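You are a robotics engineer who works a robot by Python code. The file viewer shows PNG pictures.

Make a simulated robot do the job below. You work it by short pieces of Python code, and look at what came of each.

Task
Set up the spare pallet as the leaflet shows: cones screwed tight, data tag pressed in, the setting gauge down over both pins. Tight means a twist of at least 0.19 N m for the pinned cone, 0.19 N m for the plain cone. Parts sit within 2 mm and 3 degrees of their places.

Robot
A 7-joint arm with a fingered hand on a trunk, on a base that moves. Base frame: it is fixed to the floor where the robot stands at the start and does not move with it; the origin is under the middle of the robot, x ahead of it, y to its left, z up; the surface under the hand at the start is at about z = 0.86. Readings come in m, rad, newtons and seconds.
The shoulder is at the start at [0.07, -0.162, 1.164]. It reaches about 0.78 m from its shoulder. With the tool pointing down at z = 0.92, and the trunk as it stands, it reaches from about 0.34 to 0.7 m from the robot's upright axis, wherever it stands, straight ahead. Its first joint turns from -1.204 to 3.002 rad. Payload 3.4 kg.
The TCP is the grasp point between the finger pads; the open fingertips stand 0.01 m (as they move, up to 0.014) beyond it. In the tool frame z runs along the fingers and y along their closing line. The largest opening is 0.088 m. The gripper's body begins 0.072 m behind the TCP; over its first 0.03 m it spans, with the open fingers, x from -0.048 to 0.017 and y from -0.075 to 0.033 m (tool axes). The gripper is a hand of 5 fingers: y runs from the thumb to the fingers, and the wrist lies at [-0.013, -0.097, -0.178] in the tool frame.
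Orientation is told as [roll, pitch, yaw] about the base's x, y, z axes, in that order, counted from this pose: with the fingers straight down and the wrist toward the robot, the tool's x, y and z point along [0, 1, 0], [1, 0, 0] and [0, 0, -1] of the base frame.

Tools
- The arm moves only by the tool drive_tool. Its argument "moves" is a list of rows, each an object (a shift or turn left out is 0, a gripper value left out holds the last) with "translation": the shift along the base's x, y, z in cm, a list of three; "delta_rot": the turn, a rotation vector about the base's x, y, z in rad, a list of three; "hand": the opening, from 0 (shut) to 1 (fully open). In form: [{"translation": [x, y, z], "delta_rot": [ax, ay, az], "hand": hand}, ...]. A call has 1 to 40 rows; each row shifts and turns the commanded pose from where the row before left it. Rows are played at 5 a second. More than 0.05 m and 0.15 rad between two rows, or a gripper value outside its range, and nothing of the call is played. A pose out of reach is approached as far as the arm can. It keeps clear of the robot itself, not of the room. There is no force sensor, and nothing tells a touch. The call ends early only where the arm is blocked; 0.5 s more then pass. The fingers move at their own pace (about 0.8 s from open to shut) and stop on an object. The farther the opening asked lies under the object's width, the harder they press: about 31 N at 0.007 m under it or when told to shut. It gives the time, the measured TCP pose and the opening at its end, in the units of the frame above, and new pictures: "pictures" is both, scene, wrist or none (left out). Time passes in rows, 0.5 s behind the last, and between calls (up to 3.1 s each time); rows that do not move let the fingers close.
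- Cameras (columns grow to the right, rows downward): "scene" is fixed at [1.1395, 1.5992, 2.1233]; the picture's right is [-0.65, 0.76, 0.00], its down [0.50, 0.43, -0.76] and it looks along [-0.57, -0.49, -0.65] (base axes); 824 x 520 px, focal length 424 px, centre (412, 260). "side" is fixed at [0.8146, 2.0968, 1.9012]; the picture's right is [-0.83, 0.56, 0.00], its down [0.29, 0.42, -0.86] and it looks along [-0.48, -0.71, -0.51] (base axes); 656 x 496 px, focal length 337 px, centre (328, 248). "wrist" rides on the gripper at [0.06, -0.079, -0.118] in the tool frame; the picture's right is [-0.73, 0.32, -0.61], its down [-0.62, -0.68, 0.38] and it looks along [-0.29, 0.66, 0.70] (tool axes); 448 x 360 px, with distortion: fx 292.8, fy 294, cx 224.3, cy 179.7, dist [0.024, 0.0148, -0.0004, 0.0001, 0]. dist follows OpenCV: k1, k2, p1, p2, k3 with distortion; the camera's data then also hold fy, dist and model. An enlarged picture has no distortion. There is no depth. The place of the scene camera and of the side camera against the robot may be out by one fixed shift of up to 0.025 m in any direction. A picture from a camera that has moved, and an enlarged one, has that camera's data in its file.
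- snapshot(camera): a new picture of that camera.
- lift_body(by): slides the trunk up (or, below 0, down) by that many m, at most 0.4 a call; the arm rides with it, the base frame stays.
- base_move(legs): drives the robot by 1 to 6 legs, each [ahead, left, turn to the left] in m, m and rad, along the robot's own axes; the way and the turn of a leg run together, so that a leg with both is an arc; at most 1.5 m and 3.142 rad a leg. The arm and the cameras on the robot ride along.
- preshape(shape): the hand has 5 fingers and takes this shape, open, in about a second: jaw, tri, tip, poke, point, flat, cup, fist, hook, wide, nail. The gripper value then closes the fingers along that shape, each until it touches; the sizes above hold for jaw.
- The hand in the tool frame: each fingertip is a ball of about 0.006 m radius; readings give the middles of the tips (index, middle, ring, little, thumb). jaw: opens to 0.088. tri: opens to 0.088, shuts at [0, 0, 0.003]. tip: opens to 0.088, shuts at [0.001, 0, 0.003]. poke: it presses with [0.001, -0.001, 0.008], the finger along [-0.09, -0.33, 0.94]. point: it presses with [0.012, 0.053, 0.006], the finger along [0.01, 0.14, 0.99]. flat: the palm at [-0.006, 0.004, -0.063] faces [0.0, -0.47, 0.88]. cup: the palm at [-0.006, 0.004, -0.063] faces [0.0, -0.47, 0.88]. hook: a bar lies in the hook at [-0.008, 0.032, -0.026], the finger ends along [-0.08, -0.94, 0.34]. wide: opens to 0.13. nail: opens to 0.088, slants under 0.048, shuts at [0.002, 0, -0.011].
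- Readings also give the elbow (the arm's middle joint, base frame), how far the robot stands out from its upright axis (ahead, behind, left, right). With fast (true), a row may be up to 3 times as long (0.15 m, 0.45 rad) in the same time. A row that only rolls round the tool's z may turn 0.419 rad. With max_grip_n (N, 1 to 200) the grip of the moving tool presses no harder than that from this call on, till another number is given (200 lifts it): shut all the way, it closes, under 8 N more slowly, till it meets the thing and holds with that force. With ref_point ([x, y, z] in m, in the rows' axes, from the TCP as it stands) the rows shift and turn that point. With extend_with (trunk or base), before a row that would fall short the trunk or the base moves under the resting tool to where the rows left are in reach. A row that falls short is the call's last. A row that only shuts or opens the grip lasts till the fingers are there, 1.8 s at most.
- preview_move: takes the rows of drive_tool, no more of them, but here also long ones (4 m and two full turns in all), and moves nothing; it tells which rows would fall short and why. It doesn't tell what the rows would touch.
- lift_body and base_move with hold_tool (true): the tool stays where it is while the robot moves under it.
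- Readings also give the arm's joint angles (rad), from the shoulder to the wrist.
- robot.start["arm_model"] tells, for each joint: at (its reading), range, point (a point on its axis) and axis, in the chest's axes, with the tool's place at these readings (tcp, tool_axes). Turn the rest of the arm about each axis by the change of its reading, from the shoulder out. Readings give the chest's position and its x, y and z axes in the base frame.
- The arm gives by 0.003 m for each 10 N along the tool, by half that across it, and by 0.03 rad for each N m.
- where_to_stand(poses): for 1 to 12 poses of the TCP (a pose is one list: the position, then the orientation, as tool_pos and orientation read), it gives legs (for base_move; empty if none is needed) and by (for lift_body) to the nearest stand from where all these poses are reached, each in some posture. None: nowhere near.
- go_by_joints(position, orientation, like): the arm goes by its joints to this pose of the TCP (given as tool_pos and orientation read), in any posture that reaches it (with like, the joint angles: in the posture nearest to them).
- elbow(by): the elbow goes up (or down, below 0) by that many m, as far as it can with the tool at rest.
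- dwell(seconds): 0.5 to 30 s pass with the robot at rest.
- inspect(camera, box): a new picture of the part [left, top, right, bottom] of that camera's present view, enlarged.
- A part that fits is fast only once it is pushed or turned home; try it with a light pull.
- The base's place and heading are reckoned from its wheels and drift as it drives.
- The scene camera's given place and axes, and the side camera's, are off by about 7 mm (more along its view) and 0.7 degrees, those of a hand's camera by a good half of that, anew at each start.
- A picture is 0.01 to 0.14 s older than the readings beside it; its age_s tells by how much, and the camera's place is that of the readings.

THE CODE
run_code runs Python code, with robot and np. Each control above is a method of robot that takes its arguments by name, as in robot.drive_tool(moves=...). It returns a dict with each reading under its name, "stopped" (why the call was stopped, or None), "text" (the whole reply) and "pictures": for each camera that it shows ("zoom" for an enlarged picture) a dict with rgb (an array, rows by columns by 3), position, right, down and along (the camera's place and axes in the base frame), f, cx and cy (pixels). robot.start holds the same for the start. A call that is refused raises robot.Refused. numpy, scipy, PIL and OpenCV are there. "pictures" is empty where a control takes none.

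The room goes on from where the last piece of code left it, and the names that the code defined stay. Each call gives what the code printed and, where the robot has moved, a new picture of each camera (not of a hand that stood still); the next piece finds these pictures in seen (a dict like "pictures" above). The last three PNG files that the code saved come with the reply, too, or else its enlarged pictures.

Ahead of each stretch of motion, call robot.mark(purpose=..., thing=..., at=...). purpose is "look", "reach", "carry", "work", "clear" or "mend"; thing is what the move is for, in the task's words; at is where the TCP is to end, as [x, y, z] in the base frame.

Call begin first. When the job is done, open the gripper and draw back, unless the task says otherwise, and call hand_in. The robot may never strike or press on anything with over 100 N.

Request:
begin()

```text
The code runs in /workdir/runs/start0.
time_s: 0.0
tool_pos: [0.4552, -0.0397, 1.156]
orientation: [0.0, 0.0, -0.001]
finger_gap: 0.0874
shape: jaw
fingertips: [[0.0053, 0.0491, 0.0018], [-0.0091, 0.0498, 0.0034], [-0.0235, 0.0495, 0.0], [-0.0358, 0.0479, -0.016], [0.0001, -0.0503, 0.0006]]
joint angles: [2.454, 0.511, -1.997, 2.026, 1.628, -1.206, 1.461]
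elbow: [0.2606, -0.2904, 1.3734]
trunk travel left (down, up): [-0.65, 0.29]
robot x, y, heading: [0.0041, -0.0, -0.002]
stands out: [0.519, 0.261, 0.261, 0.36]
chest position: [0.0017, -0.0014, 1.1641]
chest axes: [[1.0, 0.0, -0.0006], [0.0, 1.0, 0.0013], [0.0006, -0.0013, 1.0]]
at 0 s; pictures: scene, wrist, side
```

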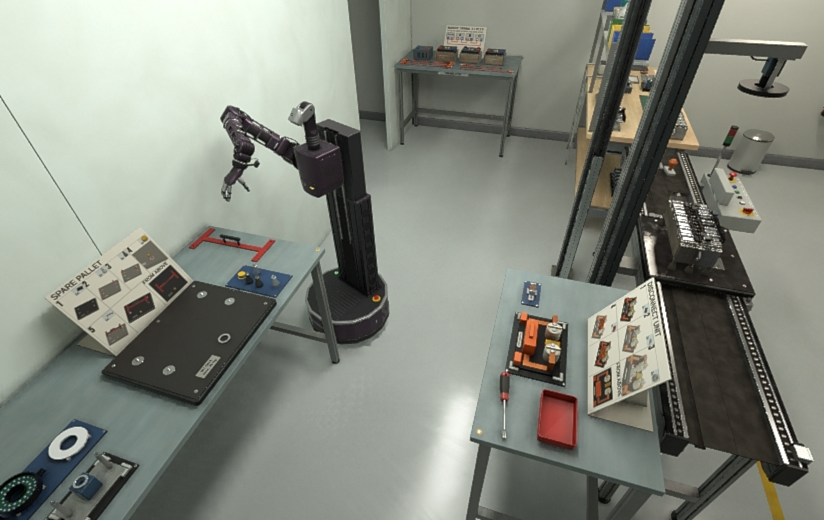

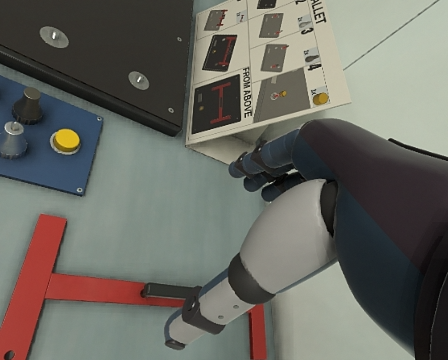

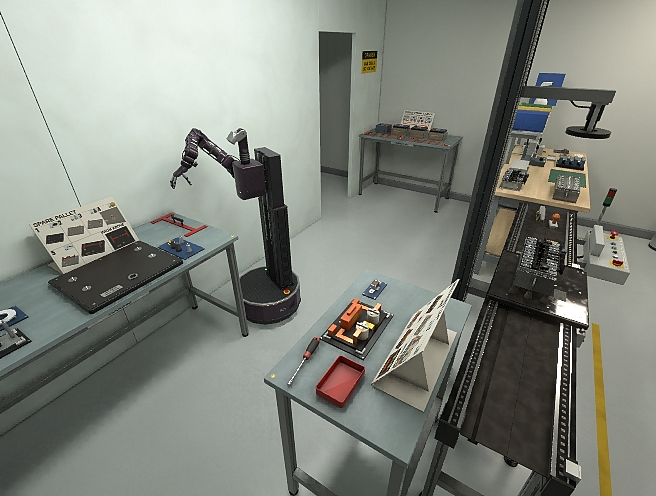

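```python
from PIL import Image
import cv2, json
print(robot.start.keys())
print(json.dumps(robot.start['arm_model'], default=str))
def sv(p,name,scale=1):
    im=Image.fromarray(p['rgb'])
    if scale!=1: im=im.resize((int(im.width*scale),int(im.height*scale)),Image.LANCZOS)
    im.save(name)
Z={}
r=robot.inspect(camera='scene',box=[40,220,200,360]); Z['leaf']=r['pictures']['zoom']; print(r['text']); print({k:v for k,v in Z['leaf'].items() if k!='rgb'}, Z['leaf']['rgb'].shape)
r=robot.inspect(camera='side',box=[25,190,145,280]); Z['leaf2']=r['pictures']['zoom']
r=robot.inspect(camera='wrist',box=[180,0,360,150]); Z['leaf3']=r['pictures']['zoom']
```

```text
dict_keys(['stopped', 'text', 'time_s', 'tool_pos', 'orientation', 'finger_gap', 'shape', 'fingertips', 'joint angles', 'elbow', 'trunk travel left (down, up)', 'robot x, y, heading', 'stands out', 'chest position', 'chest axes', 'pictures', 'arm_model'])
{"at": [2.45323, 0.51173, -1.99613, 2.0265, 1.62752, -1.2069, 1.45997], "range": [[-1.15192, 2.96706], [-0.40143, 2.56563], [-2.56563, 2.56563], [0.03491, 2.51327], [-2.86234, 2.86234], [-1.41372, 1.41372], [-3.00197, 3.00197]], "point": [[0.0693, -0.0936, 0.0002], [0.0693, -0.1602, 0.0002], [0.1206, -0.2055, 0.0627], [0.2575, -0.2886, 0.2109], [0.304, -0.2135, 0.2105], [0.3567, -0.0487, 0.1709], [0.3898, -0.0488, 0.127]], "axis": [[0.0, -1.0, 0.0013], [0.7727, -0.0008, -0.6348], [0.5535, -0.4888, 0.6743], [-0.5756, 0.3607, 0.7339], [0.297, 0.9284, -0.2233], [0.7933, -0.1097, 0.5988], [0.6024, -0.0013, -0.7982]], "slides": [false, false, false, false, false, false, false], "tcp": [0.4537, -0.0364, -0.0069], "tool_axes": [[0.0001, 1.0, -0.0015], [1.0, -0.0001, 0.0007], [0.0007, -0.0015, -1.0]]}
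3.71 times; it has an f, cx and cy of its own
{'position': array([1.1395, 1.5992, 2.1233]), 'right': array([-0.6505,  0.7595,  0.    ]), 'down': array([ 0.4966,  0.4254, -0.7566]), 'along': array([-0.5746, -0.4922, -0.6539]), 'f': 1575.5, 'cx': 1496.6, 'cy': 148.6, 'age_s': 0.046} (520, 824, 3)
at 0 s; pictures: 002_zoom.png, 003_zoom.png, 004_zoom.png
```

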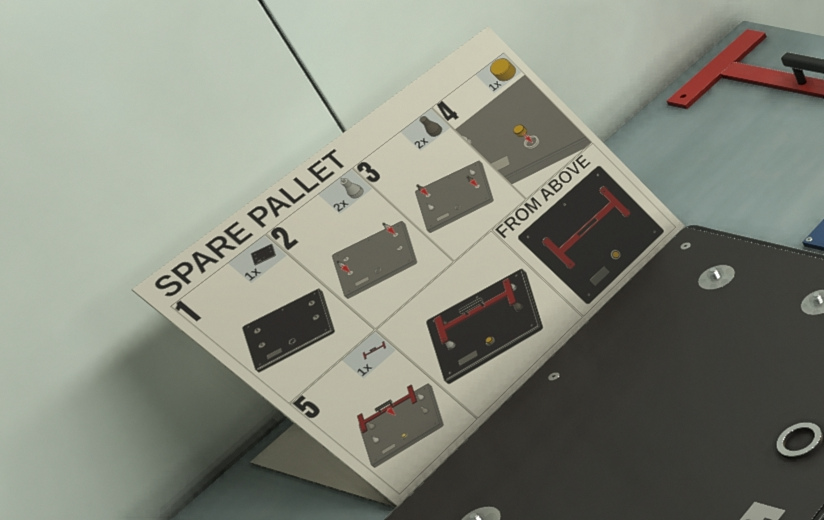

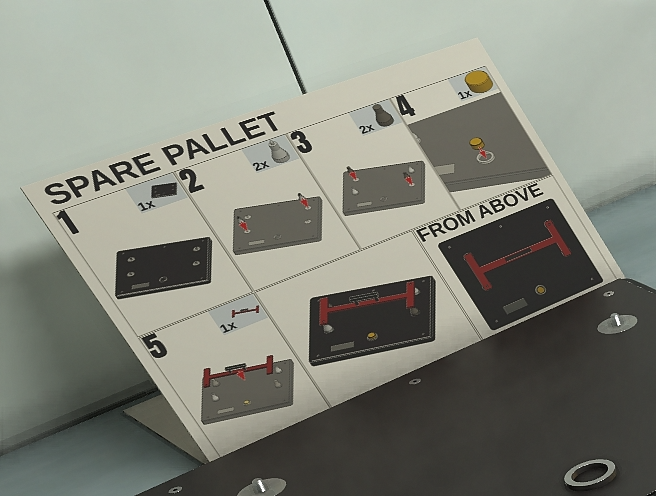

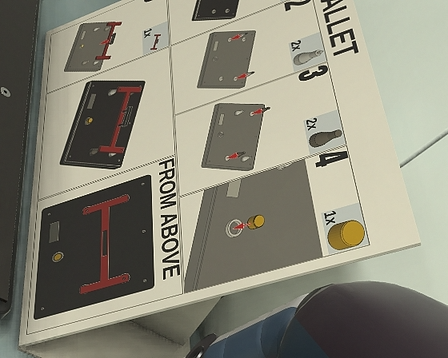

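```python
def zoom(cam,box,name=None,scale=1):
    p=robot.inspect(camera=cam,box=box)['pictures']['zoom']
    if name: sv(p,name,scale)
    return p
Z['pal']=zoom('scene',[95,275,285,410],'a.png',1.5)
Z['tray']=zoom('scene',[180,215,300,300],'b.png',1.5)
Z['palS']=zoom('side',[40,210,220,320],'c.png',1.8)
```

```text
at 0 s; pictures: a.png, b.png, c.png
```

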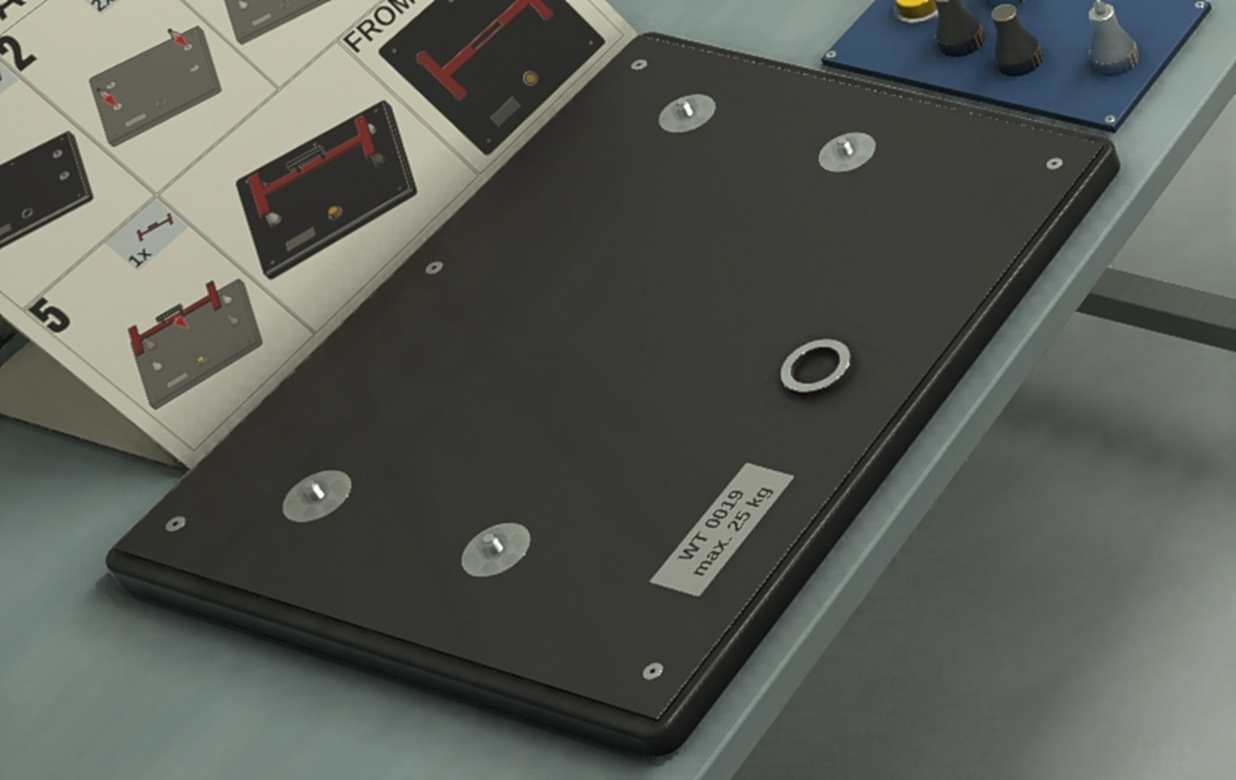

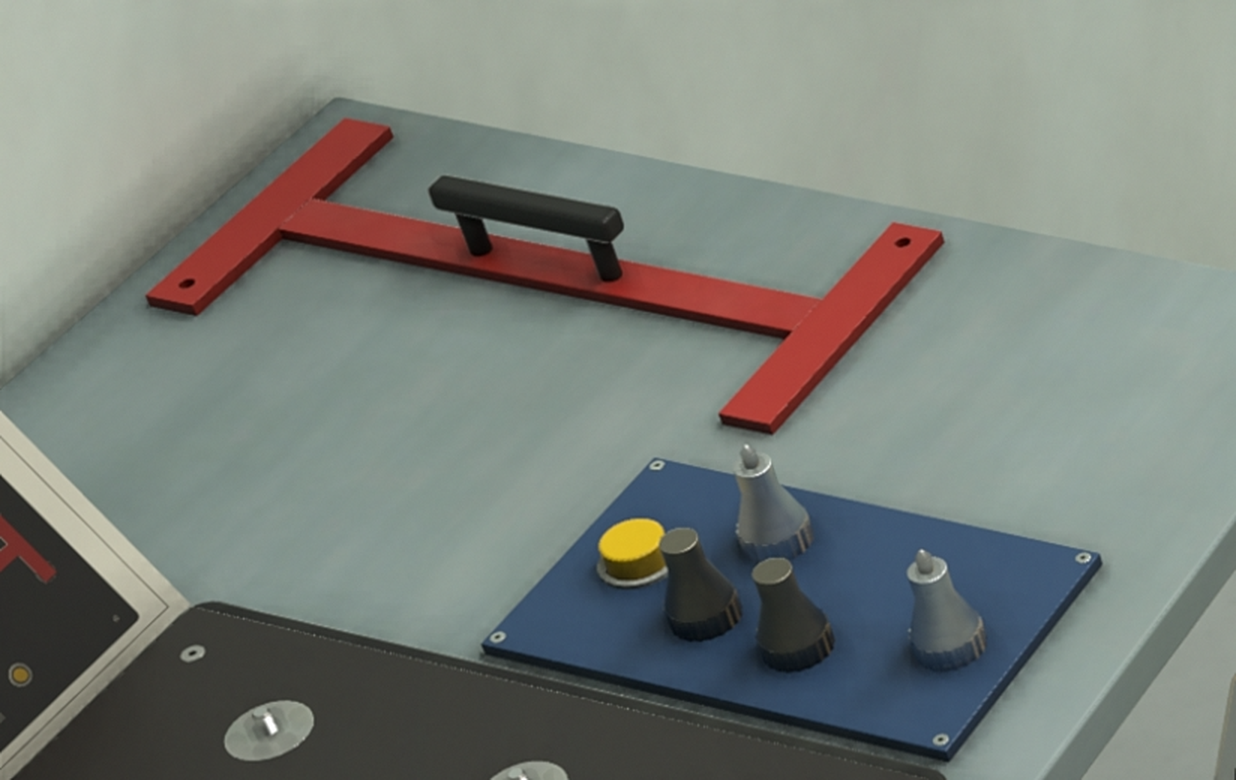

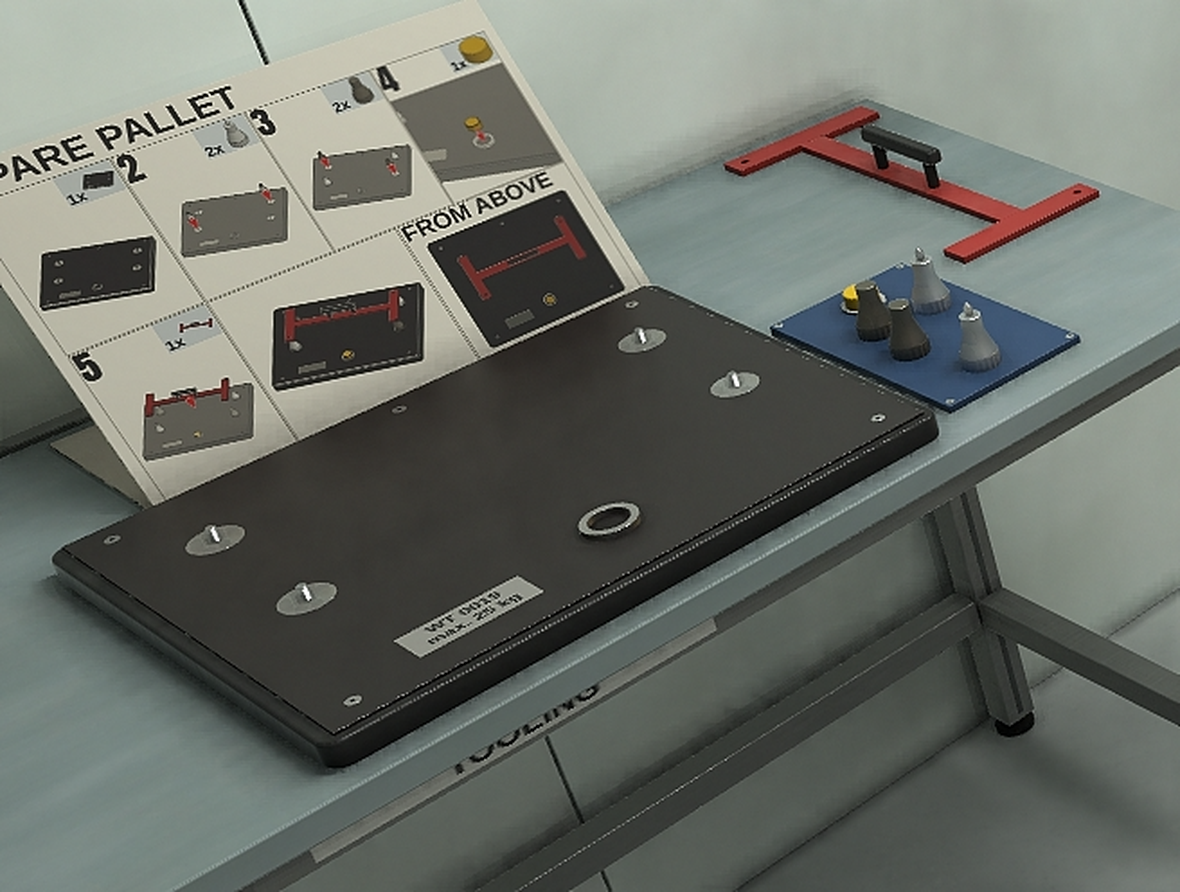

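```python
p=zoom('scene',[85,240,165,300],'a.png',1.5)
p=zoom('side',[60,205,125,255],'b.png',1.8)
p=zoom('wrist',[245,0,345,80],'c.png',2.5)
```

```text
at 0 s; pictures: a.png, b.png, c.png
```

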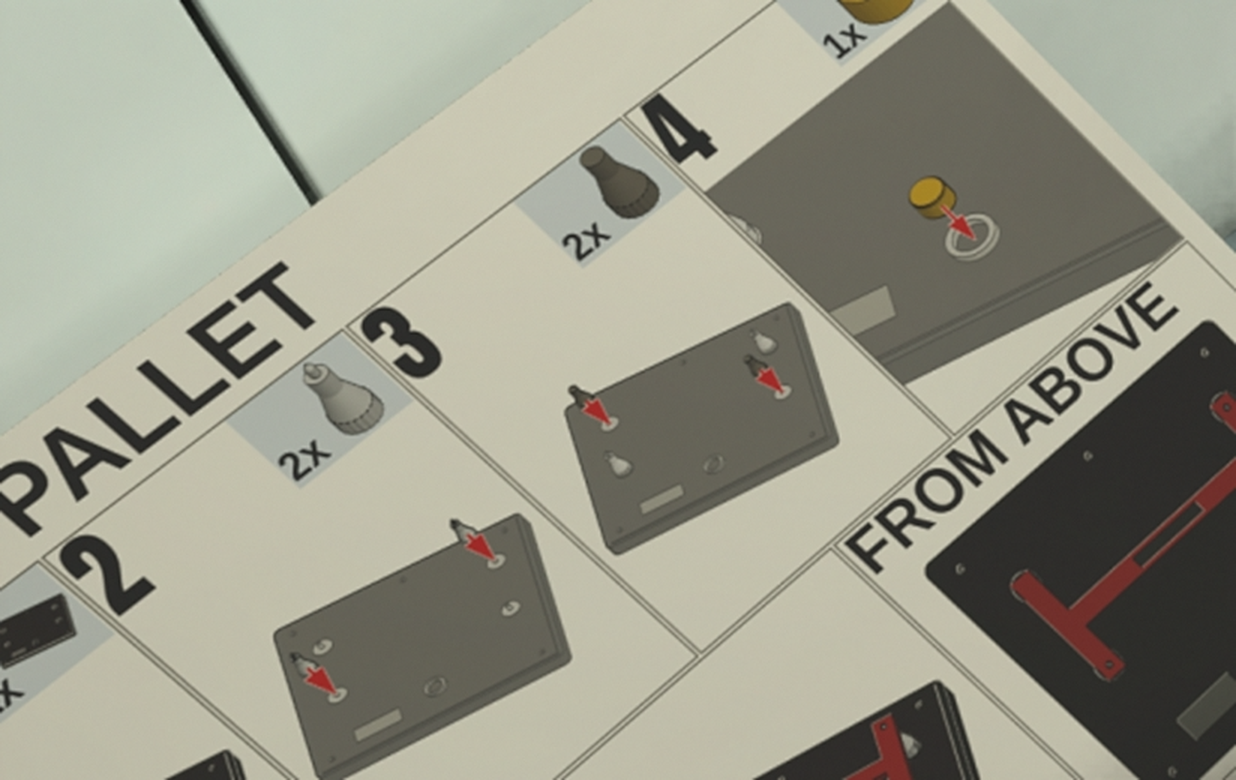

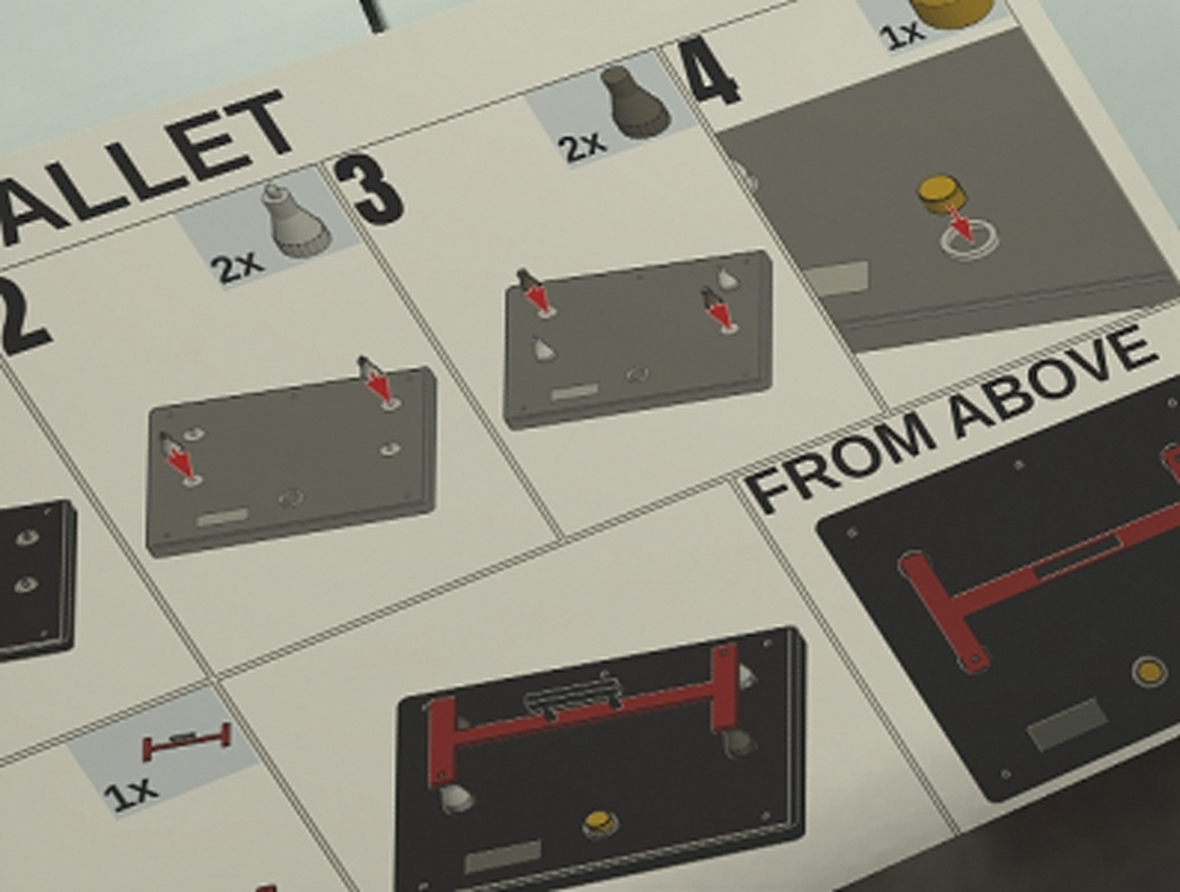

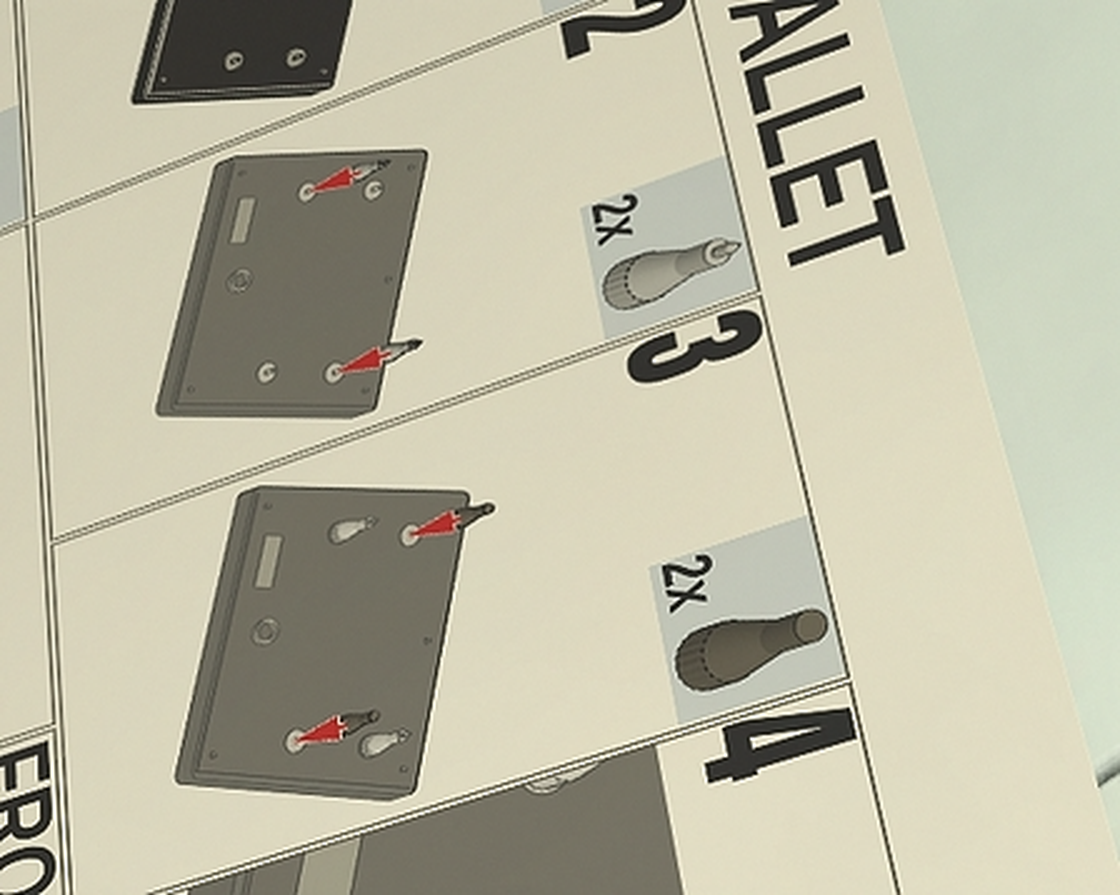

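```python
def ray(p,u,v):
    if 'dist' in p and p.get('dist') is not None:
        K=np.array([[p['f'],0,p['cx']],[0,p.get('fy',p['f']),p['cy']],[0,0,1]])
        x,y=cv2.undistortPoints(np.array([[[u,v]]],float),K,np.array(p['dist'],float))[0,0]
    else:
        x=(u-p['cx'])/p['f']; y=(v-p['cy'])/p.get('fy',p['f'])
    d=np.array(p['along'])+x*np.array(p['right'])+y*np.array(p['down'])
    return np.array(p['position']),d/np.linalg.norm(d)
def onz(p,u,v,z):
    o,d=ray(p,u,v); return o+d*(z-o[2])/d[2]
def tri(rays):
    A=np.zeros((3,3));b=np.zeros(3)
    for o,d in rays:
        M=np.eye(3)-np.outer(d,d);A+=M;b+=M@o
    X=np.linalg.solve(A,b)
    return X,[np.linalg.norm(np.cross(X-o,d)) for o,d in rays]
def proj(p,X):
    X=np.atleast_2d(X)-np.array(p['position'])
    c=np.stack([X@np.array(p['right']),X@np.array(p['down']),X@np.array(p['along'])],1)
    if p.get('dist') is not None:
        K=np.array([[p['f'],0,p['cx']],[0,p.get('fy',p['f']),p['cy']],[0,0,1]])
        return cv2.projectPoints(c,np.zeros(3),np.zeros(3),K,np.array(p['dist'],float))[0][:,0]
    return np.stack([p['cx']+p['f']*c[:,0]/c[:,2],p['cy']+p.get('fy',p['f'])*c[:,1]/c[:,2]],1)
for k in ['scene','side','wrist']:
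    print(k,{a:b for a,b in robot.start['pictures'][k].items() if a!='rgb'})
# coarse
pts={'sBR':((687,113),(642,341)),'sFR':((847,152),(735,384)),'sBL':((317,496),(215,540)),'sFL':((496,549),(306,598)),'ring':((816,366),(609,519)),
'c1':((639,65),(631,304)),'c2':((1054,163),(878,418)),'c3':((653,671),(352,700)),'c4':((176,523),(112,540)),'c5':((434,268),(399,409))}
for k,(a,b) in pts.items():
    X,e=tri([ray(Z['pal'],a[0]/1.5,a[1]/1.5),ray(Z['palS'],b[0]/1.8,b[1]/1.8)])
    print(k,X.round(4),np.round(e,4), onz(Z['pal'],a[0]/1.5,a[1]/1.5,0.89).round(4))
Z['w1']=zoom('wrist',[0,70,120,200],'a.png',2.5)
Z['w2']=zoom('wrist',[20,0,200,140],'b.png',2.5)
Z['w3']=zoom('wrist',[0,190,280,360],'c.png',2.5)
```

```text
scene {'position': array([1.1395, 1.5992, 2.1233]), 'right': array([-0.6505,  0.7595,  0.    ]), 'down': array([ 0.4966,  0.4254, -0.7566]), 'along': array([-0.5746, -0.4922, -0.6539]), 'f': 424.2, 'cx': 412.0, 'cy': 260.0, 'age_s': 0.046}
side {'position': array([0.8146, 2.0968, 1.9012]), 'right': array([-0.8275,  0.5615,  0.    ]), 'down': array([ 0.2881,  0.4245, -0.8584]), 'along': array([-0.482 , -0.7103, -0.513 ]), 'f': 337.3, 'cx': 328.0, 'cy': 248.0, 'age_s': 0.063}
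wrist {'position': array([0.3748, 0.02  , 1.2735]), 'right': array([ 0.3223, -0.7257,  0.6079]), 'down': array([-0.6807, -0.6239, -0.3839]), 'along': array([ 0.6579, -0.29  , -0.6951]), 'f': 292.8, 'cx': 224.3, 'cy': 179.7, 'fy': 294.0, 'dist': array([ 0.024 ,  0.0148, -0.0004,  0.0001,  0.    ]), 'model': 'radial', 'age_s': 0.018}
sBR [0.7924 0.2501 0.9695] [0.0055 0.0055] [0.7741 0.1623 0.89  ]
sFR [0.7422 0.3593 0.9671] [0.0056 0.0056] [0.7216 0.2816 0.89  ]
sBL [1.0864 0.3739 0.9674] [0.0035 0.0035] [1.086  0.2948 0.89  ]
sFL [1.0371 0.482  0.9635] [0.0033 0.0033] [1.0337 0.4138 0.89  ]
ring [0.8513 0.5034 0.9669] [0.0044 0.0044] [0.8365 0.4341 0.89  ]
c1 [0.7908 0.1876 0.9734] [0.006 0.006] [0.7717 0.0911 0.89  ]
c2 [0.659  0.4655 0.9623] [0.0051 0.0051] [0.6346 0.3992 0.89  ]
c3 [1.019  0.6172 0.9592] [0.003 0.003] [1.0146 0.5611 0.89  ]
c4 [1.1463 0.3339 0.9683] [0.0029 0.0029] [1.1494 0.2506 0.89  ]
c5 [0.964  0.2596 0.9716] [0.0048 0.0048] [0.9563 0.1692 0.89  ]
at 0 s; pictures: a.png, b.png, c.png
```

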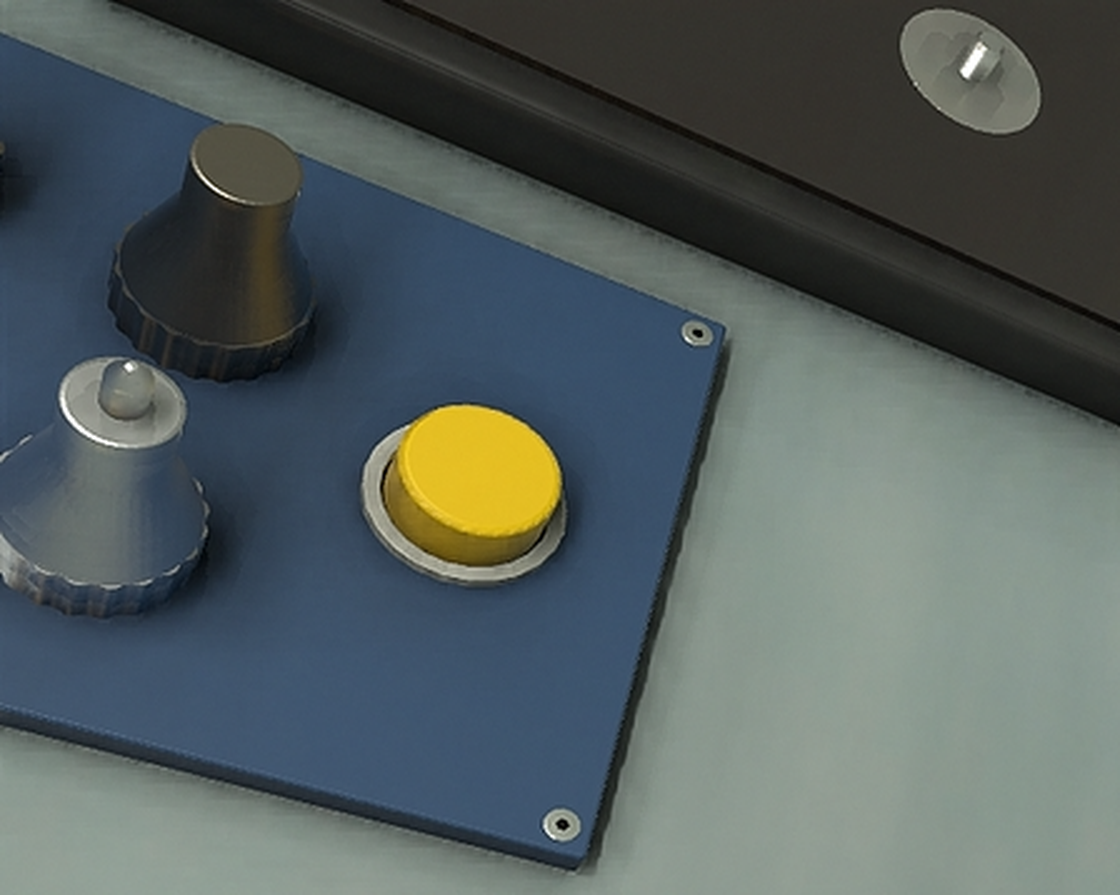

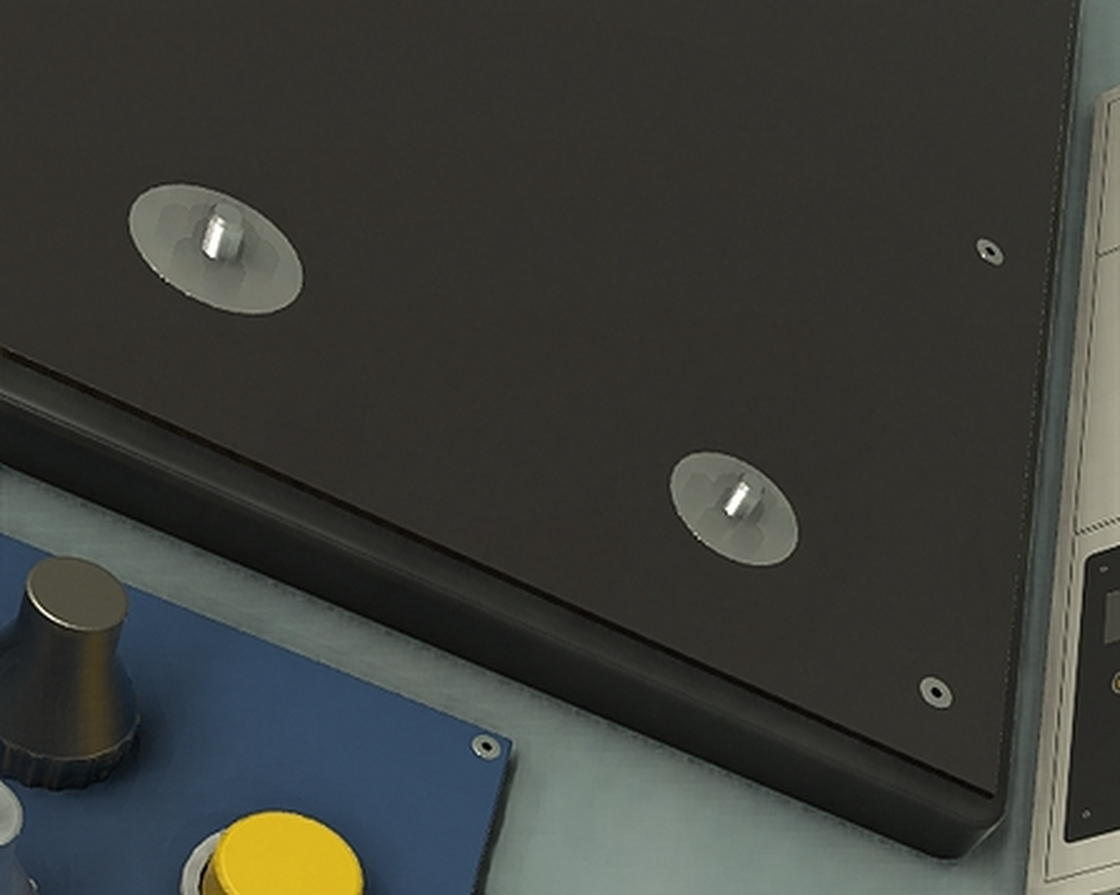

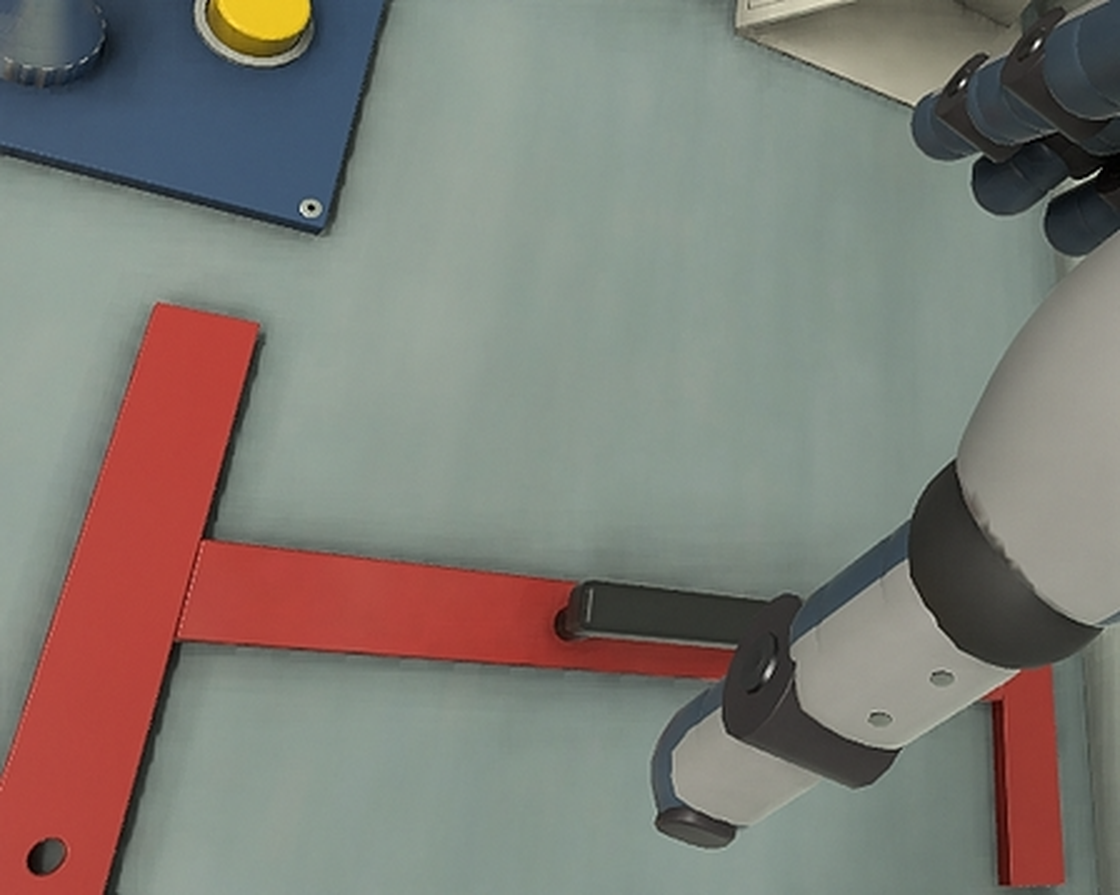

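```python
Z['sc_tray']=zoom('scene',[185,215,300,300],'a.png',1.5)
Z['sd_tray']=zoom('side',[140,200,215,280],'b.png',1.8)
Z['sc_hand']=zoom('scene',[200,140,280,215]); Z['sd_hand']=zoom('side',[150,145,215,200])
a=Image.fromarray(Z['sc_hand']['rgb']);b=Image.fromarray(Z['sd_hand']['rgb'])
im=Image.new('RGB',(824+656,520));im.paste(a,(0,0));im.paste(b,(824,0));im.save('c.png')
for k in ['sc_tray','sd_tray','sc_hand','sd_hand','w1','w2','w3']: print(k,Z[k]['f'],Z[k]['cx'],Z[k]['cy'],Z[k].get('fy'),Z[k].get('dist'),Z[k]['rgb'].shape)
S0=robot.start['pictures']
for n,uv in {'t2 corners':[(510,270),(471,438),(664,492)],'t1':[(212,226),(325,248),(120,519)]}.items():
    print(n,[onz(S0['scene'],u,v,0.86).round(3) for u,v in uv])
print('legs',[onz(S0['scene'],u,v,0).round(3) for u,v in [(335,362),(348,315)]])
```

```text
sc_tray 2594.9 1448.9 275.3 None None (520, 824, 3)
sd_tray 2091.2 1261.1 297.6 None None (496, 656, 3)
sc_hand 2940.9 1604.5 832.0 None None (520, 824, 3)
sd_hand 3041.8 1640.1 928.9 None None (496, 656, 3)
w1 815.8 625.2 302.1 None None (358, 448, 3)
w2 740.3 508.7 451.9 None None (358, 448, 3)
w3 475.4 357.6 66.9 None None (358, 448, 3)
t2 corners [array([-0.202,  1.022,  0.86 ]), array([0.546, 1.329, 0.86 ]), array([0.324, 1.826, 0.86 ])]
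t1 [array([ 0.484, -0.284,  0.86 ]), array([0.23 , 0.281, 0.86 ]), array([1.339, 0.744, 0.86 ])]
legs [array([0.283, 0.258, 0.   ]), array([-0.024,  0.042,  0.   ])]
at 0 s; pictures: a.png, b.png, c.png
```

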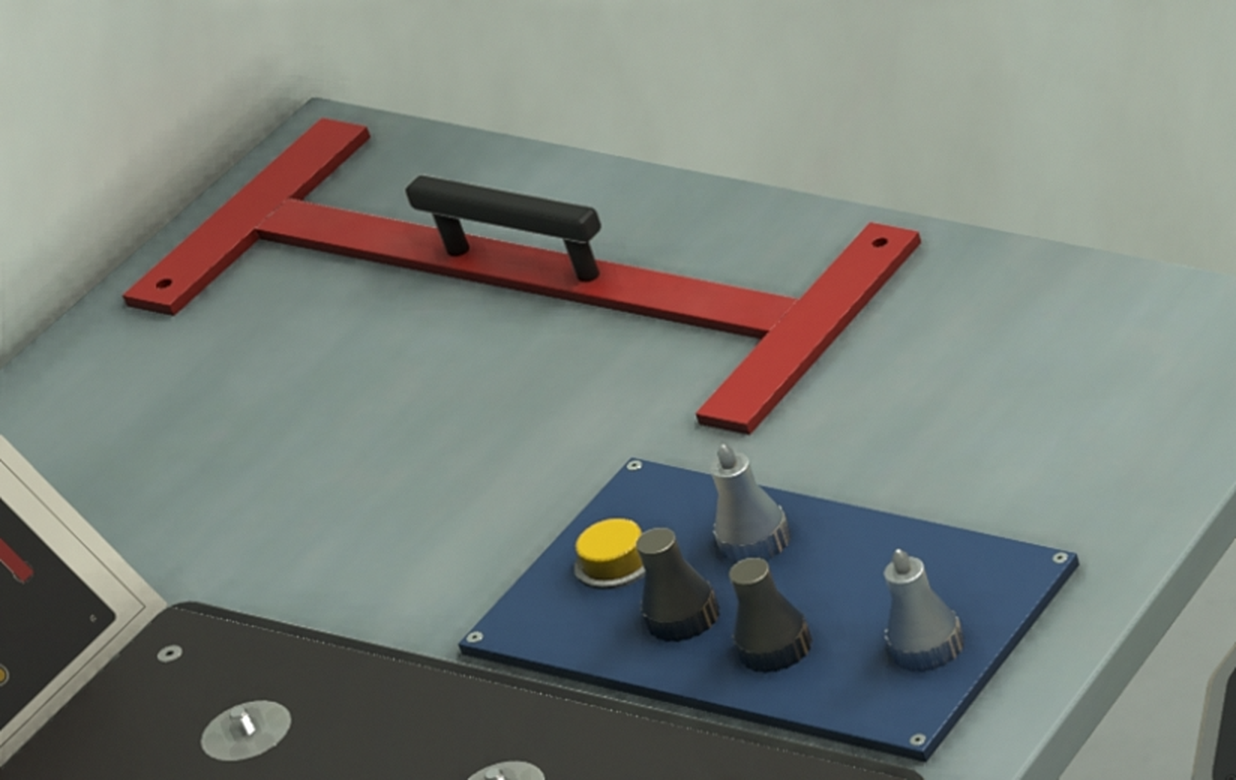

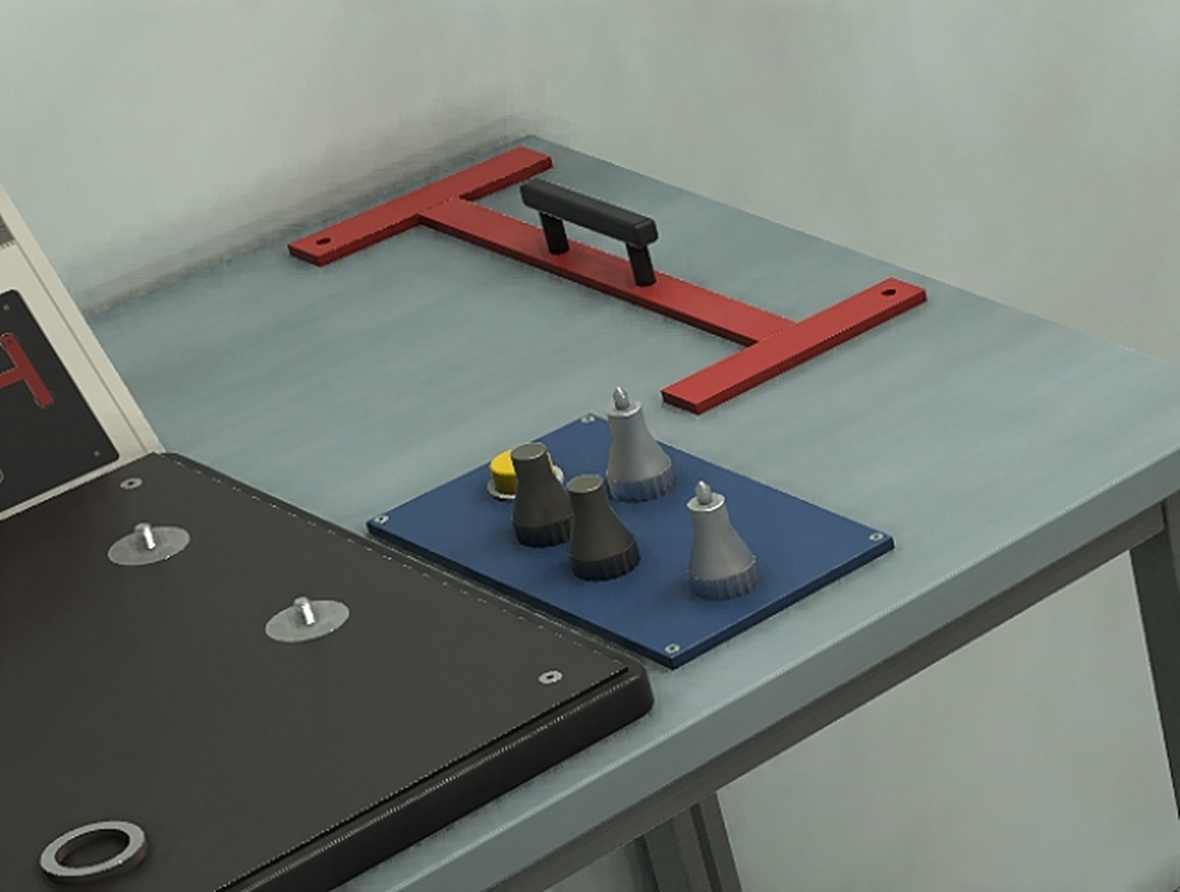

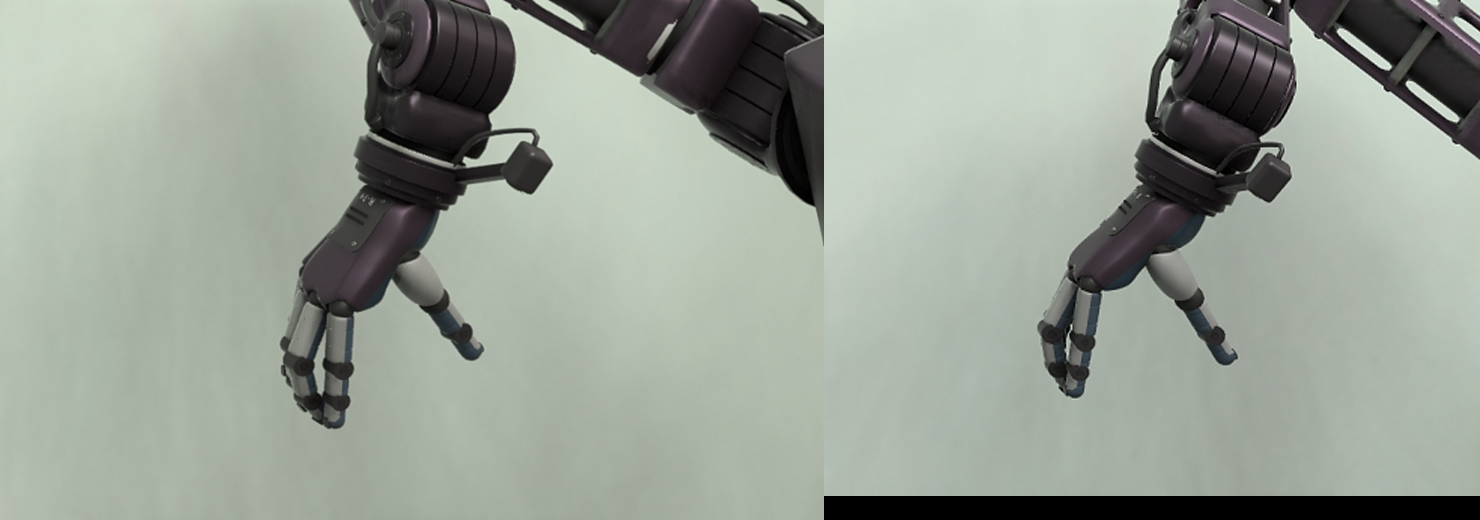

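```python
from scipy.optimize import least_squares
from scipy.spatial.transform import Rotation as Ro
R0=np.array([[0,1,0],[1,0,0],[0,0,-1.]]).T
def Rtool(o): return Ro.from_euler('xyz',o).as_matrix()@R0
OBS=[]
def add(cam,p,s,d):
    for k,(u,v) in d.items(): OBS.append((cam,p,k,(u+.5)/s-.5,(v+.5)/s-.5))
add('scene',Z['pal'],1.5,dict(sBR=(687,113),sFR=(847,152),sBL=(317,496),sFL=(496,549),ring=(816,366),c1=(639,65),c2=(1054,163),c3=(653,671),c4=(176,523),c5=(434,268)))
add('side',Z['palS'],1.8,dict(sBL=(215,540),sFL=(306,598),c3=(352,700),c4=(112,540),c5=(399,409)))
add('scene',Z['sc_tray'],1.5,dict(tA=(475,637),tB=(918,739),tC=(1060,557),tD=(634,465),c1=(169,653),sBR=(246,730),gh1=(163,284),gh2=(879,242),D1=(657,541),D2=(749,571),P1=(730,465),P2=(904,570),tag=(608,540),ga=(696,415),gb=(748,424),gc=(870,223),gd=(919,232),ge=(123,297),gf=(173,305),gg=(323,119),gh=(369,127)))
add('side',Z['sd_tray'],1.8,dict(tA=(380,520),tB=(672,649),tC=(876,536),tD=(587,419),c1=(131,483),c2=(550,677),sBR=(149,545),sFR=(307,620),gh1=(323,241),gh2=(888,292),D1=(529,451),D2=(585,483),P1=(623,407),P2=(705,502),ring=(93,849),ga=(662,391),gb=(697,402),gc=(893,278),gd=(926,290),ge=(288,245),gf=(319,255),gg=(523,147),gh=(551,157)))
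add('wrist',Z['w1'],2.5,dict(tA=(697,333),tD=(562,824),D1=(246,165),P1=(123,402),tag=(479,469),sFR=(970,71)))
add('wrist',Z['w2'],2.5,dict(sFR=(216,249),sBR=(734,508),c1=(936,692),c5=(990,251),tA=(486,746),D1=(77,594)))
add('wrist',Z['w3'],2.5,dict(tD=(311,208),ga=(259,323),gb=(157,303),gh2=(47,856)))
add('scene',Z['sc_hand'],1,dict(thumb=(472,349),index=(335,418)))
add('side',Z['sd_hand'],1,dict(thumb=(403,355),index=(252,388)))
st=robot.start
fix={'thumb':np.array(st['tool_pos'])+Rtool(st['orientation'])@np.array(st['fingertips'][4]),'index':np.array(st['tool_pos'])+Rtool(st['orientation'])@np.array(st['fingertips'][0])}
def camR(p):
    M=np.stack([p['right'],p['down'],p['along']],1); U,_,Vt=np.linalg.svd(M); return U@Vt
def corr(p,c):
    # c: 3 shift in camera axes, 3 rotvec in camera axes
    M=camR(p); q=dict(p); q['position']=np.array(p['position'])+M@c[:3]; M2=M@Ro.from_rotvec(c[3:]).as_matrix()
    q['right'],q['down'],q['along']=M2[:,0],M2[:,1],M2[:,2]; return q
groups={'pal':['sBR','sFR','sBL','sFL','c1','c2','c3','c4','c5'],'tray':['tA','tB','tC','tD'],'g':['gh1','gh2','ga','gb','gc','gd','ge','gf','gg','gh'],'cone':['D1','D2','P1','P2']}
names=sorted({o[2] for o in OBS}-set(fix))
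cams=['scene','side','wrist']
X0={}
for n in names:
    o=[o for o in OBS if o[2]==n][0]; X0[n]=onz(o[1],o[3],o[4],0.88)
def unpack(x):
    C={c:x[6*i:6*i+6] for i,c in enumerate(cams)}; sh=x[18:21]
    P={n:x[21+3*i:24+3*i] for i,n in enumerate(names)}; P.update(fix); return C,sh,P
def res(x):
    C,sh,P=unpack(x); r=[]
    for cam,p,n,u,v in OBS:
        q=corr(p,C[cam])
        if cam!='wrist': q['position']=q['position']+sh
        r+=list((proj(q,P[n])[0]-[u,v])/(3 if n in fix else 0.7))
    for c in cams:
        k=0.6 if c=='wrist' else 1
        r+=list(C[c][:3]/(np.array([.005,.005,.009])*k))+list(C[c][3:]/(0.008*k))
    r+=list(sh/0.012)
    for g in groups.values():
        z=np.array([P[n][2] for n in g]); r+=list((z-z.mean())/0.0004)
    return np.array(r)
x0=np.concatenate([np.zeros(21)]+[X0[n] for n in names])
s=least_squares(res,x0,x_scale=0.01)
C0,sh0,P0=unpack(s.x); print(s.cost,len(s.fun)); print(C0,sh0)
for n in P0: print(n,P0[n].round(4))
```

```text
33339.18123767725 206
{'scene': array([-0.0189383 ,  0.00252693,  0.001413  ,  0.00455173,  0.01641713,
       -0.00385287]), 'side': array([ 0.0081945 , -0.0052241 , -0.00502715, -0.0167821 ,  0.01854527,
       -0.00839386]), 'wrist': array([ 0.00541529, -0.0077904 , -0.0088783 , -0.01334127, -0.01077364,
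       -0.03687387])} [ 0.03333014 -0.05781431  0.01775856]
D1 [0.6052 0.154  0.9144]
D2 [0.5929 0.1993 0.9147]
P1 [0.5537 0.1331 0.9149]
P2 [0.5467 0.2523 0.9148]
c1 [0.783  0.0161 0.8837]
c2 [0.6457 0.3211 0.8824]
c3 [1.0339 0.4853 0.8824]
c4 [1.1673 0.1742 0.8823]
c5 [0.969  0.0997 0.8822]
ga [0.5187 0.025  0.863 ]
gb [0.506  0.0511 0.8633]
gc [ 0.3679 -0.0392  0.863 ]
gd [ 0.356  -0.0133  0.8631]
ge [ 0.6561 -0.2764  0.863 ]
gf [ 0.643  -0.251   0.8631]
gg [ 0.5066 -0.3405  0.8629]
gh [ 0.4949 -0.3149  0.863 ]
gh1 [ 0.6374 -0.2708  0.863 ]
gh2 [ 0.3755 -0.026   0.8624]
ring [0.8532 0.3656 0.8912]
sBL [1.1035 0.218  0.8823]
sBR [0.7853 0.0896 0.8836]
sFL [1.0518 0.3373 0.8824]
sFR [0.7435 0.1566 0.8785]
tA [0.6772 0.0904 0.8646]
tB [0.5853 0.299  0.8651]
tC [0.467  0.2489 0.8652]
tD [0.5612 0.0376 0.8649]
tag [0.6054 0.0954 0.8796]
thumb [ 0.4049 -0.0395  1.1554]
index [ 0.5043 -0.0344  1.1542]
at 0 s; pictures: none, as the robot has not moved
```

```python
OBS=[(c,p,('sBR' if (p is Z['w1'] and n=='sFR') else n),u,v) for c,p,n,u,v in OBS]
s=least_squares(res,x0,x_scale=0.01)
C0,sh0,P0=unpack(s.x); print(s.cost,len(s.fun)); print(C0,sh0)
for n in P0: print(n,P0[n].round(4))
for i,o in enumerate(OBS):
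    if np.abs(s.fun[2*i:2*i+2]).max()>2: print(o[0],o[2],s.fun[2*i:2*i+2])
d=lambda a,b:np.linalg.norm(P0[a]-P0[b])
print(d('sBR','sFR'),d('sBL','sFL'),d('sBR','sBL'),d('sFR','sFL'),d('sBR','sFL'),d('gh1','gh2'),d('ga','gb'),d('ga','gc'))
v=P0['c3']-P0['c2'];print(np.degrees(np.arctan2(v[1],v[0])))
```

```text
16.691655573250323 206
{'scene': array([-4.77278498e-03, -1.24741762e-05, -4.58494683e-03,  7.55991483e-03,
       -1.51367228e-02,  6.69066259e-03]), 'side': array([ 0.00280322,  0.00034015,  0.00489401, -0.00584074, -0.00114533,
       -0.00019251]), 'wrist': array([ 0.00064094, -0.00115003, -0.00740301,  0.00279874, -0.00023862,
        0.00366872])} [ 0.00554199 -0.01317964 -0.00076128]
D1 [0.6133 0.1576 0.9164]
D2 [0.5972 0.2091 0.9165]
P1 [0.5606 0.1373 0.9166]
P2 [0.5507 0.2637 0.9166]
c1 [0.7903 0.0178 0.8874]
c2 [0.6502 0.3383 0.8873]
c3 [1.0363 0.5067 0.8874]
c4 [1.1758 0.1857 0.8873]
c5 [0.9788 0.0997 0.8873]
ga [0.5252 0.0305 0.8667]
gb [0.5126 0.057  0.8669]
gc [ 0.3753 -0.0358  0.8668]
gd [ 0.3634 -0.0088  0.8668]
ge [ 0.6658 -0.2846  0.8668]
gf [ 0.6525 -0.2579  0.8669]
gg [ 0.5158 -0.351   0.8668]
gh [ 0.5038 -0.324   0.8669]
gh1 [ 0.647  -0.2787  0.8668]
gh2 [ 0.3826 -0.0172  0.8671]
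ring [0.8564 0.379  0.8918]
sBL [1.1106 0.2313 0.8873]
sBR [0.7924 0.0927 0.8873]
sFL [1.0566 0.3545 0.8873]
sFR [0.7385 0.2167 0.8873]
tA [0.6853 0.0936 0.8674]
tB [0.5898 0.3117 0.8675]
tC [0.4722 0.2601 0.8676]
tD [0.5676 0.0423 0.8676]
tag [0.6127 0.0994 0.8823]
thumb [ 0.4049 -0.0395  1.1554]
index [ 0.5043 -0.0344  1.1542]
0.13520765127837472 0.13460978169300009 0.34704353056293014 0.3467225552169205 0.37192489045406835 0.3718694344008657 0.02935834156749622 0.16387765076336724
23.5553656933391
at 0 s; pictures: none, as the robot has not moved
```

```python
def cc(p,cam):
    q=corr(p,C0[cam])
    if cam!='wrist': q['position']=q['position']+sh0
    return q
Z['u1']=zoom('side',[0,200,330,440],'a.png',1.8)
Z['u2']=zoom('scene',[180,90,420,380],'b.png',1.5)
Z['u3']=zoom('side',[150,110,330,345],'c.png',1.8)
th=np.radians(23.555);U=np.array([np.cos(th),np.sin(th),0]);N=np.array([-np.sin(th),np.cos(th),0])
un=lambda X:np.array([X@U,X@N,X[2]]).round(4)
for n in P0: print(n,un(P0[n]))
q=cc(S0['scene'],'scene')
print([un(onz(q,u,v,0.861)) for u,v in [(212,226),(325,248),(120,519),(510,270),(471,438),(664,492)]])
```

```text
D1 [ 0.6252 -0.1006  0.9164]
D2 [ 0.631  -0.047   0.9165]
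P1 [ 0.5688 -0.0981  0.9166]
P2 [0.6102 0.0217 0.9166]
c1 [ 0.7315 -0.2995  0.8874]
c2 [0.7312 0.0503 0.8873]
c3 [1.1524 0.0503 0.8874]
c4 [ 1.1521 -0.2996  0.8873]
c5 [ 0.9371 -0.2997  0.8873]
ga [ 0.4936 -0.1819  0.8667]
gb [ 0.4926 -0.1526  0.8669]
gc [ 0.3297 -0.1828  0.8668]
gd [ 0.3296 -0.1533  0.8668]
ge [ 0.4966 -0.527   0.8668]
gf [ 0.495  -0.4971  0.8669]
gg [ 0.3326 -0.5279  0.8668]
gh [ 0.3323 -0.4984  0.8669]
gh1 [ 0.4817 -0.514   0.8668]
gh2 [ 0.3438 -0.1686  0.8671]
ring [0.9365 0.0052 0.8918]
sBL [ 1.1105 -0.2318  0.8873]
sBR [ 0.7635 -0.2317  0.8873]
sFL [ 1.1102 -0.0972  0.8873]
sFR [ 0.7635 -0.0965  0.8873]
tA [ 0.6656 -0.1881  0.8674]
tB [0.6652 0.0501 0.8675]
tC [0.5368 0.0498 0.8676]
tD [ 0.5373 -0.188   0.8676]
tag [ 0.6014 -0.1537  0.8823]
thumb [ 0.3554 -0.1981  1.1554]
index [ 0.4485 -0.2331  1.1542]
[array([ 0.3097, -0.5376,  0.861 ]), array([0.3093, 0.1038, 0.861 ]), array([1.5301, 0.0958, 0.861 ]), array([0.2181, 0.9687, 0.861 ]), array([1.0303, 0.9565, 0.861 ]), array([1.0265, 1.4988, 0.861 ])]
at 0 s; pictures: a.png, b.png, c.png
```

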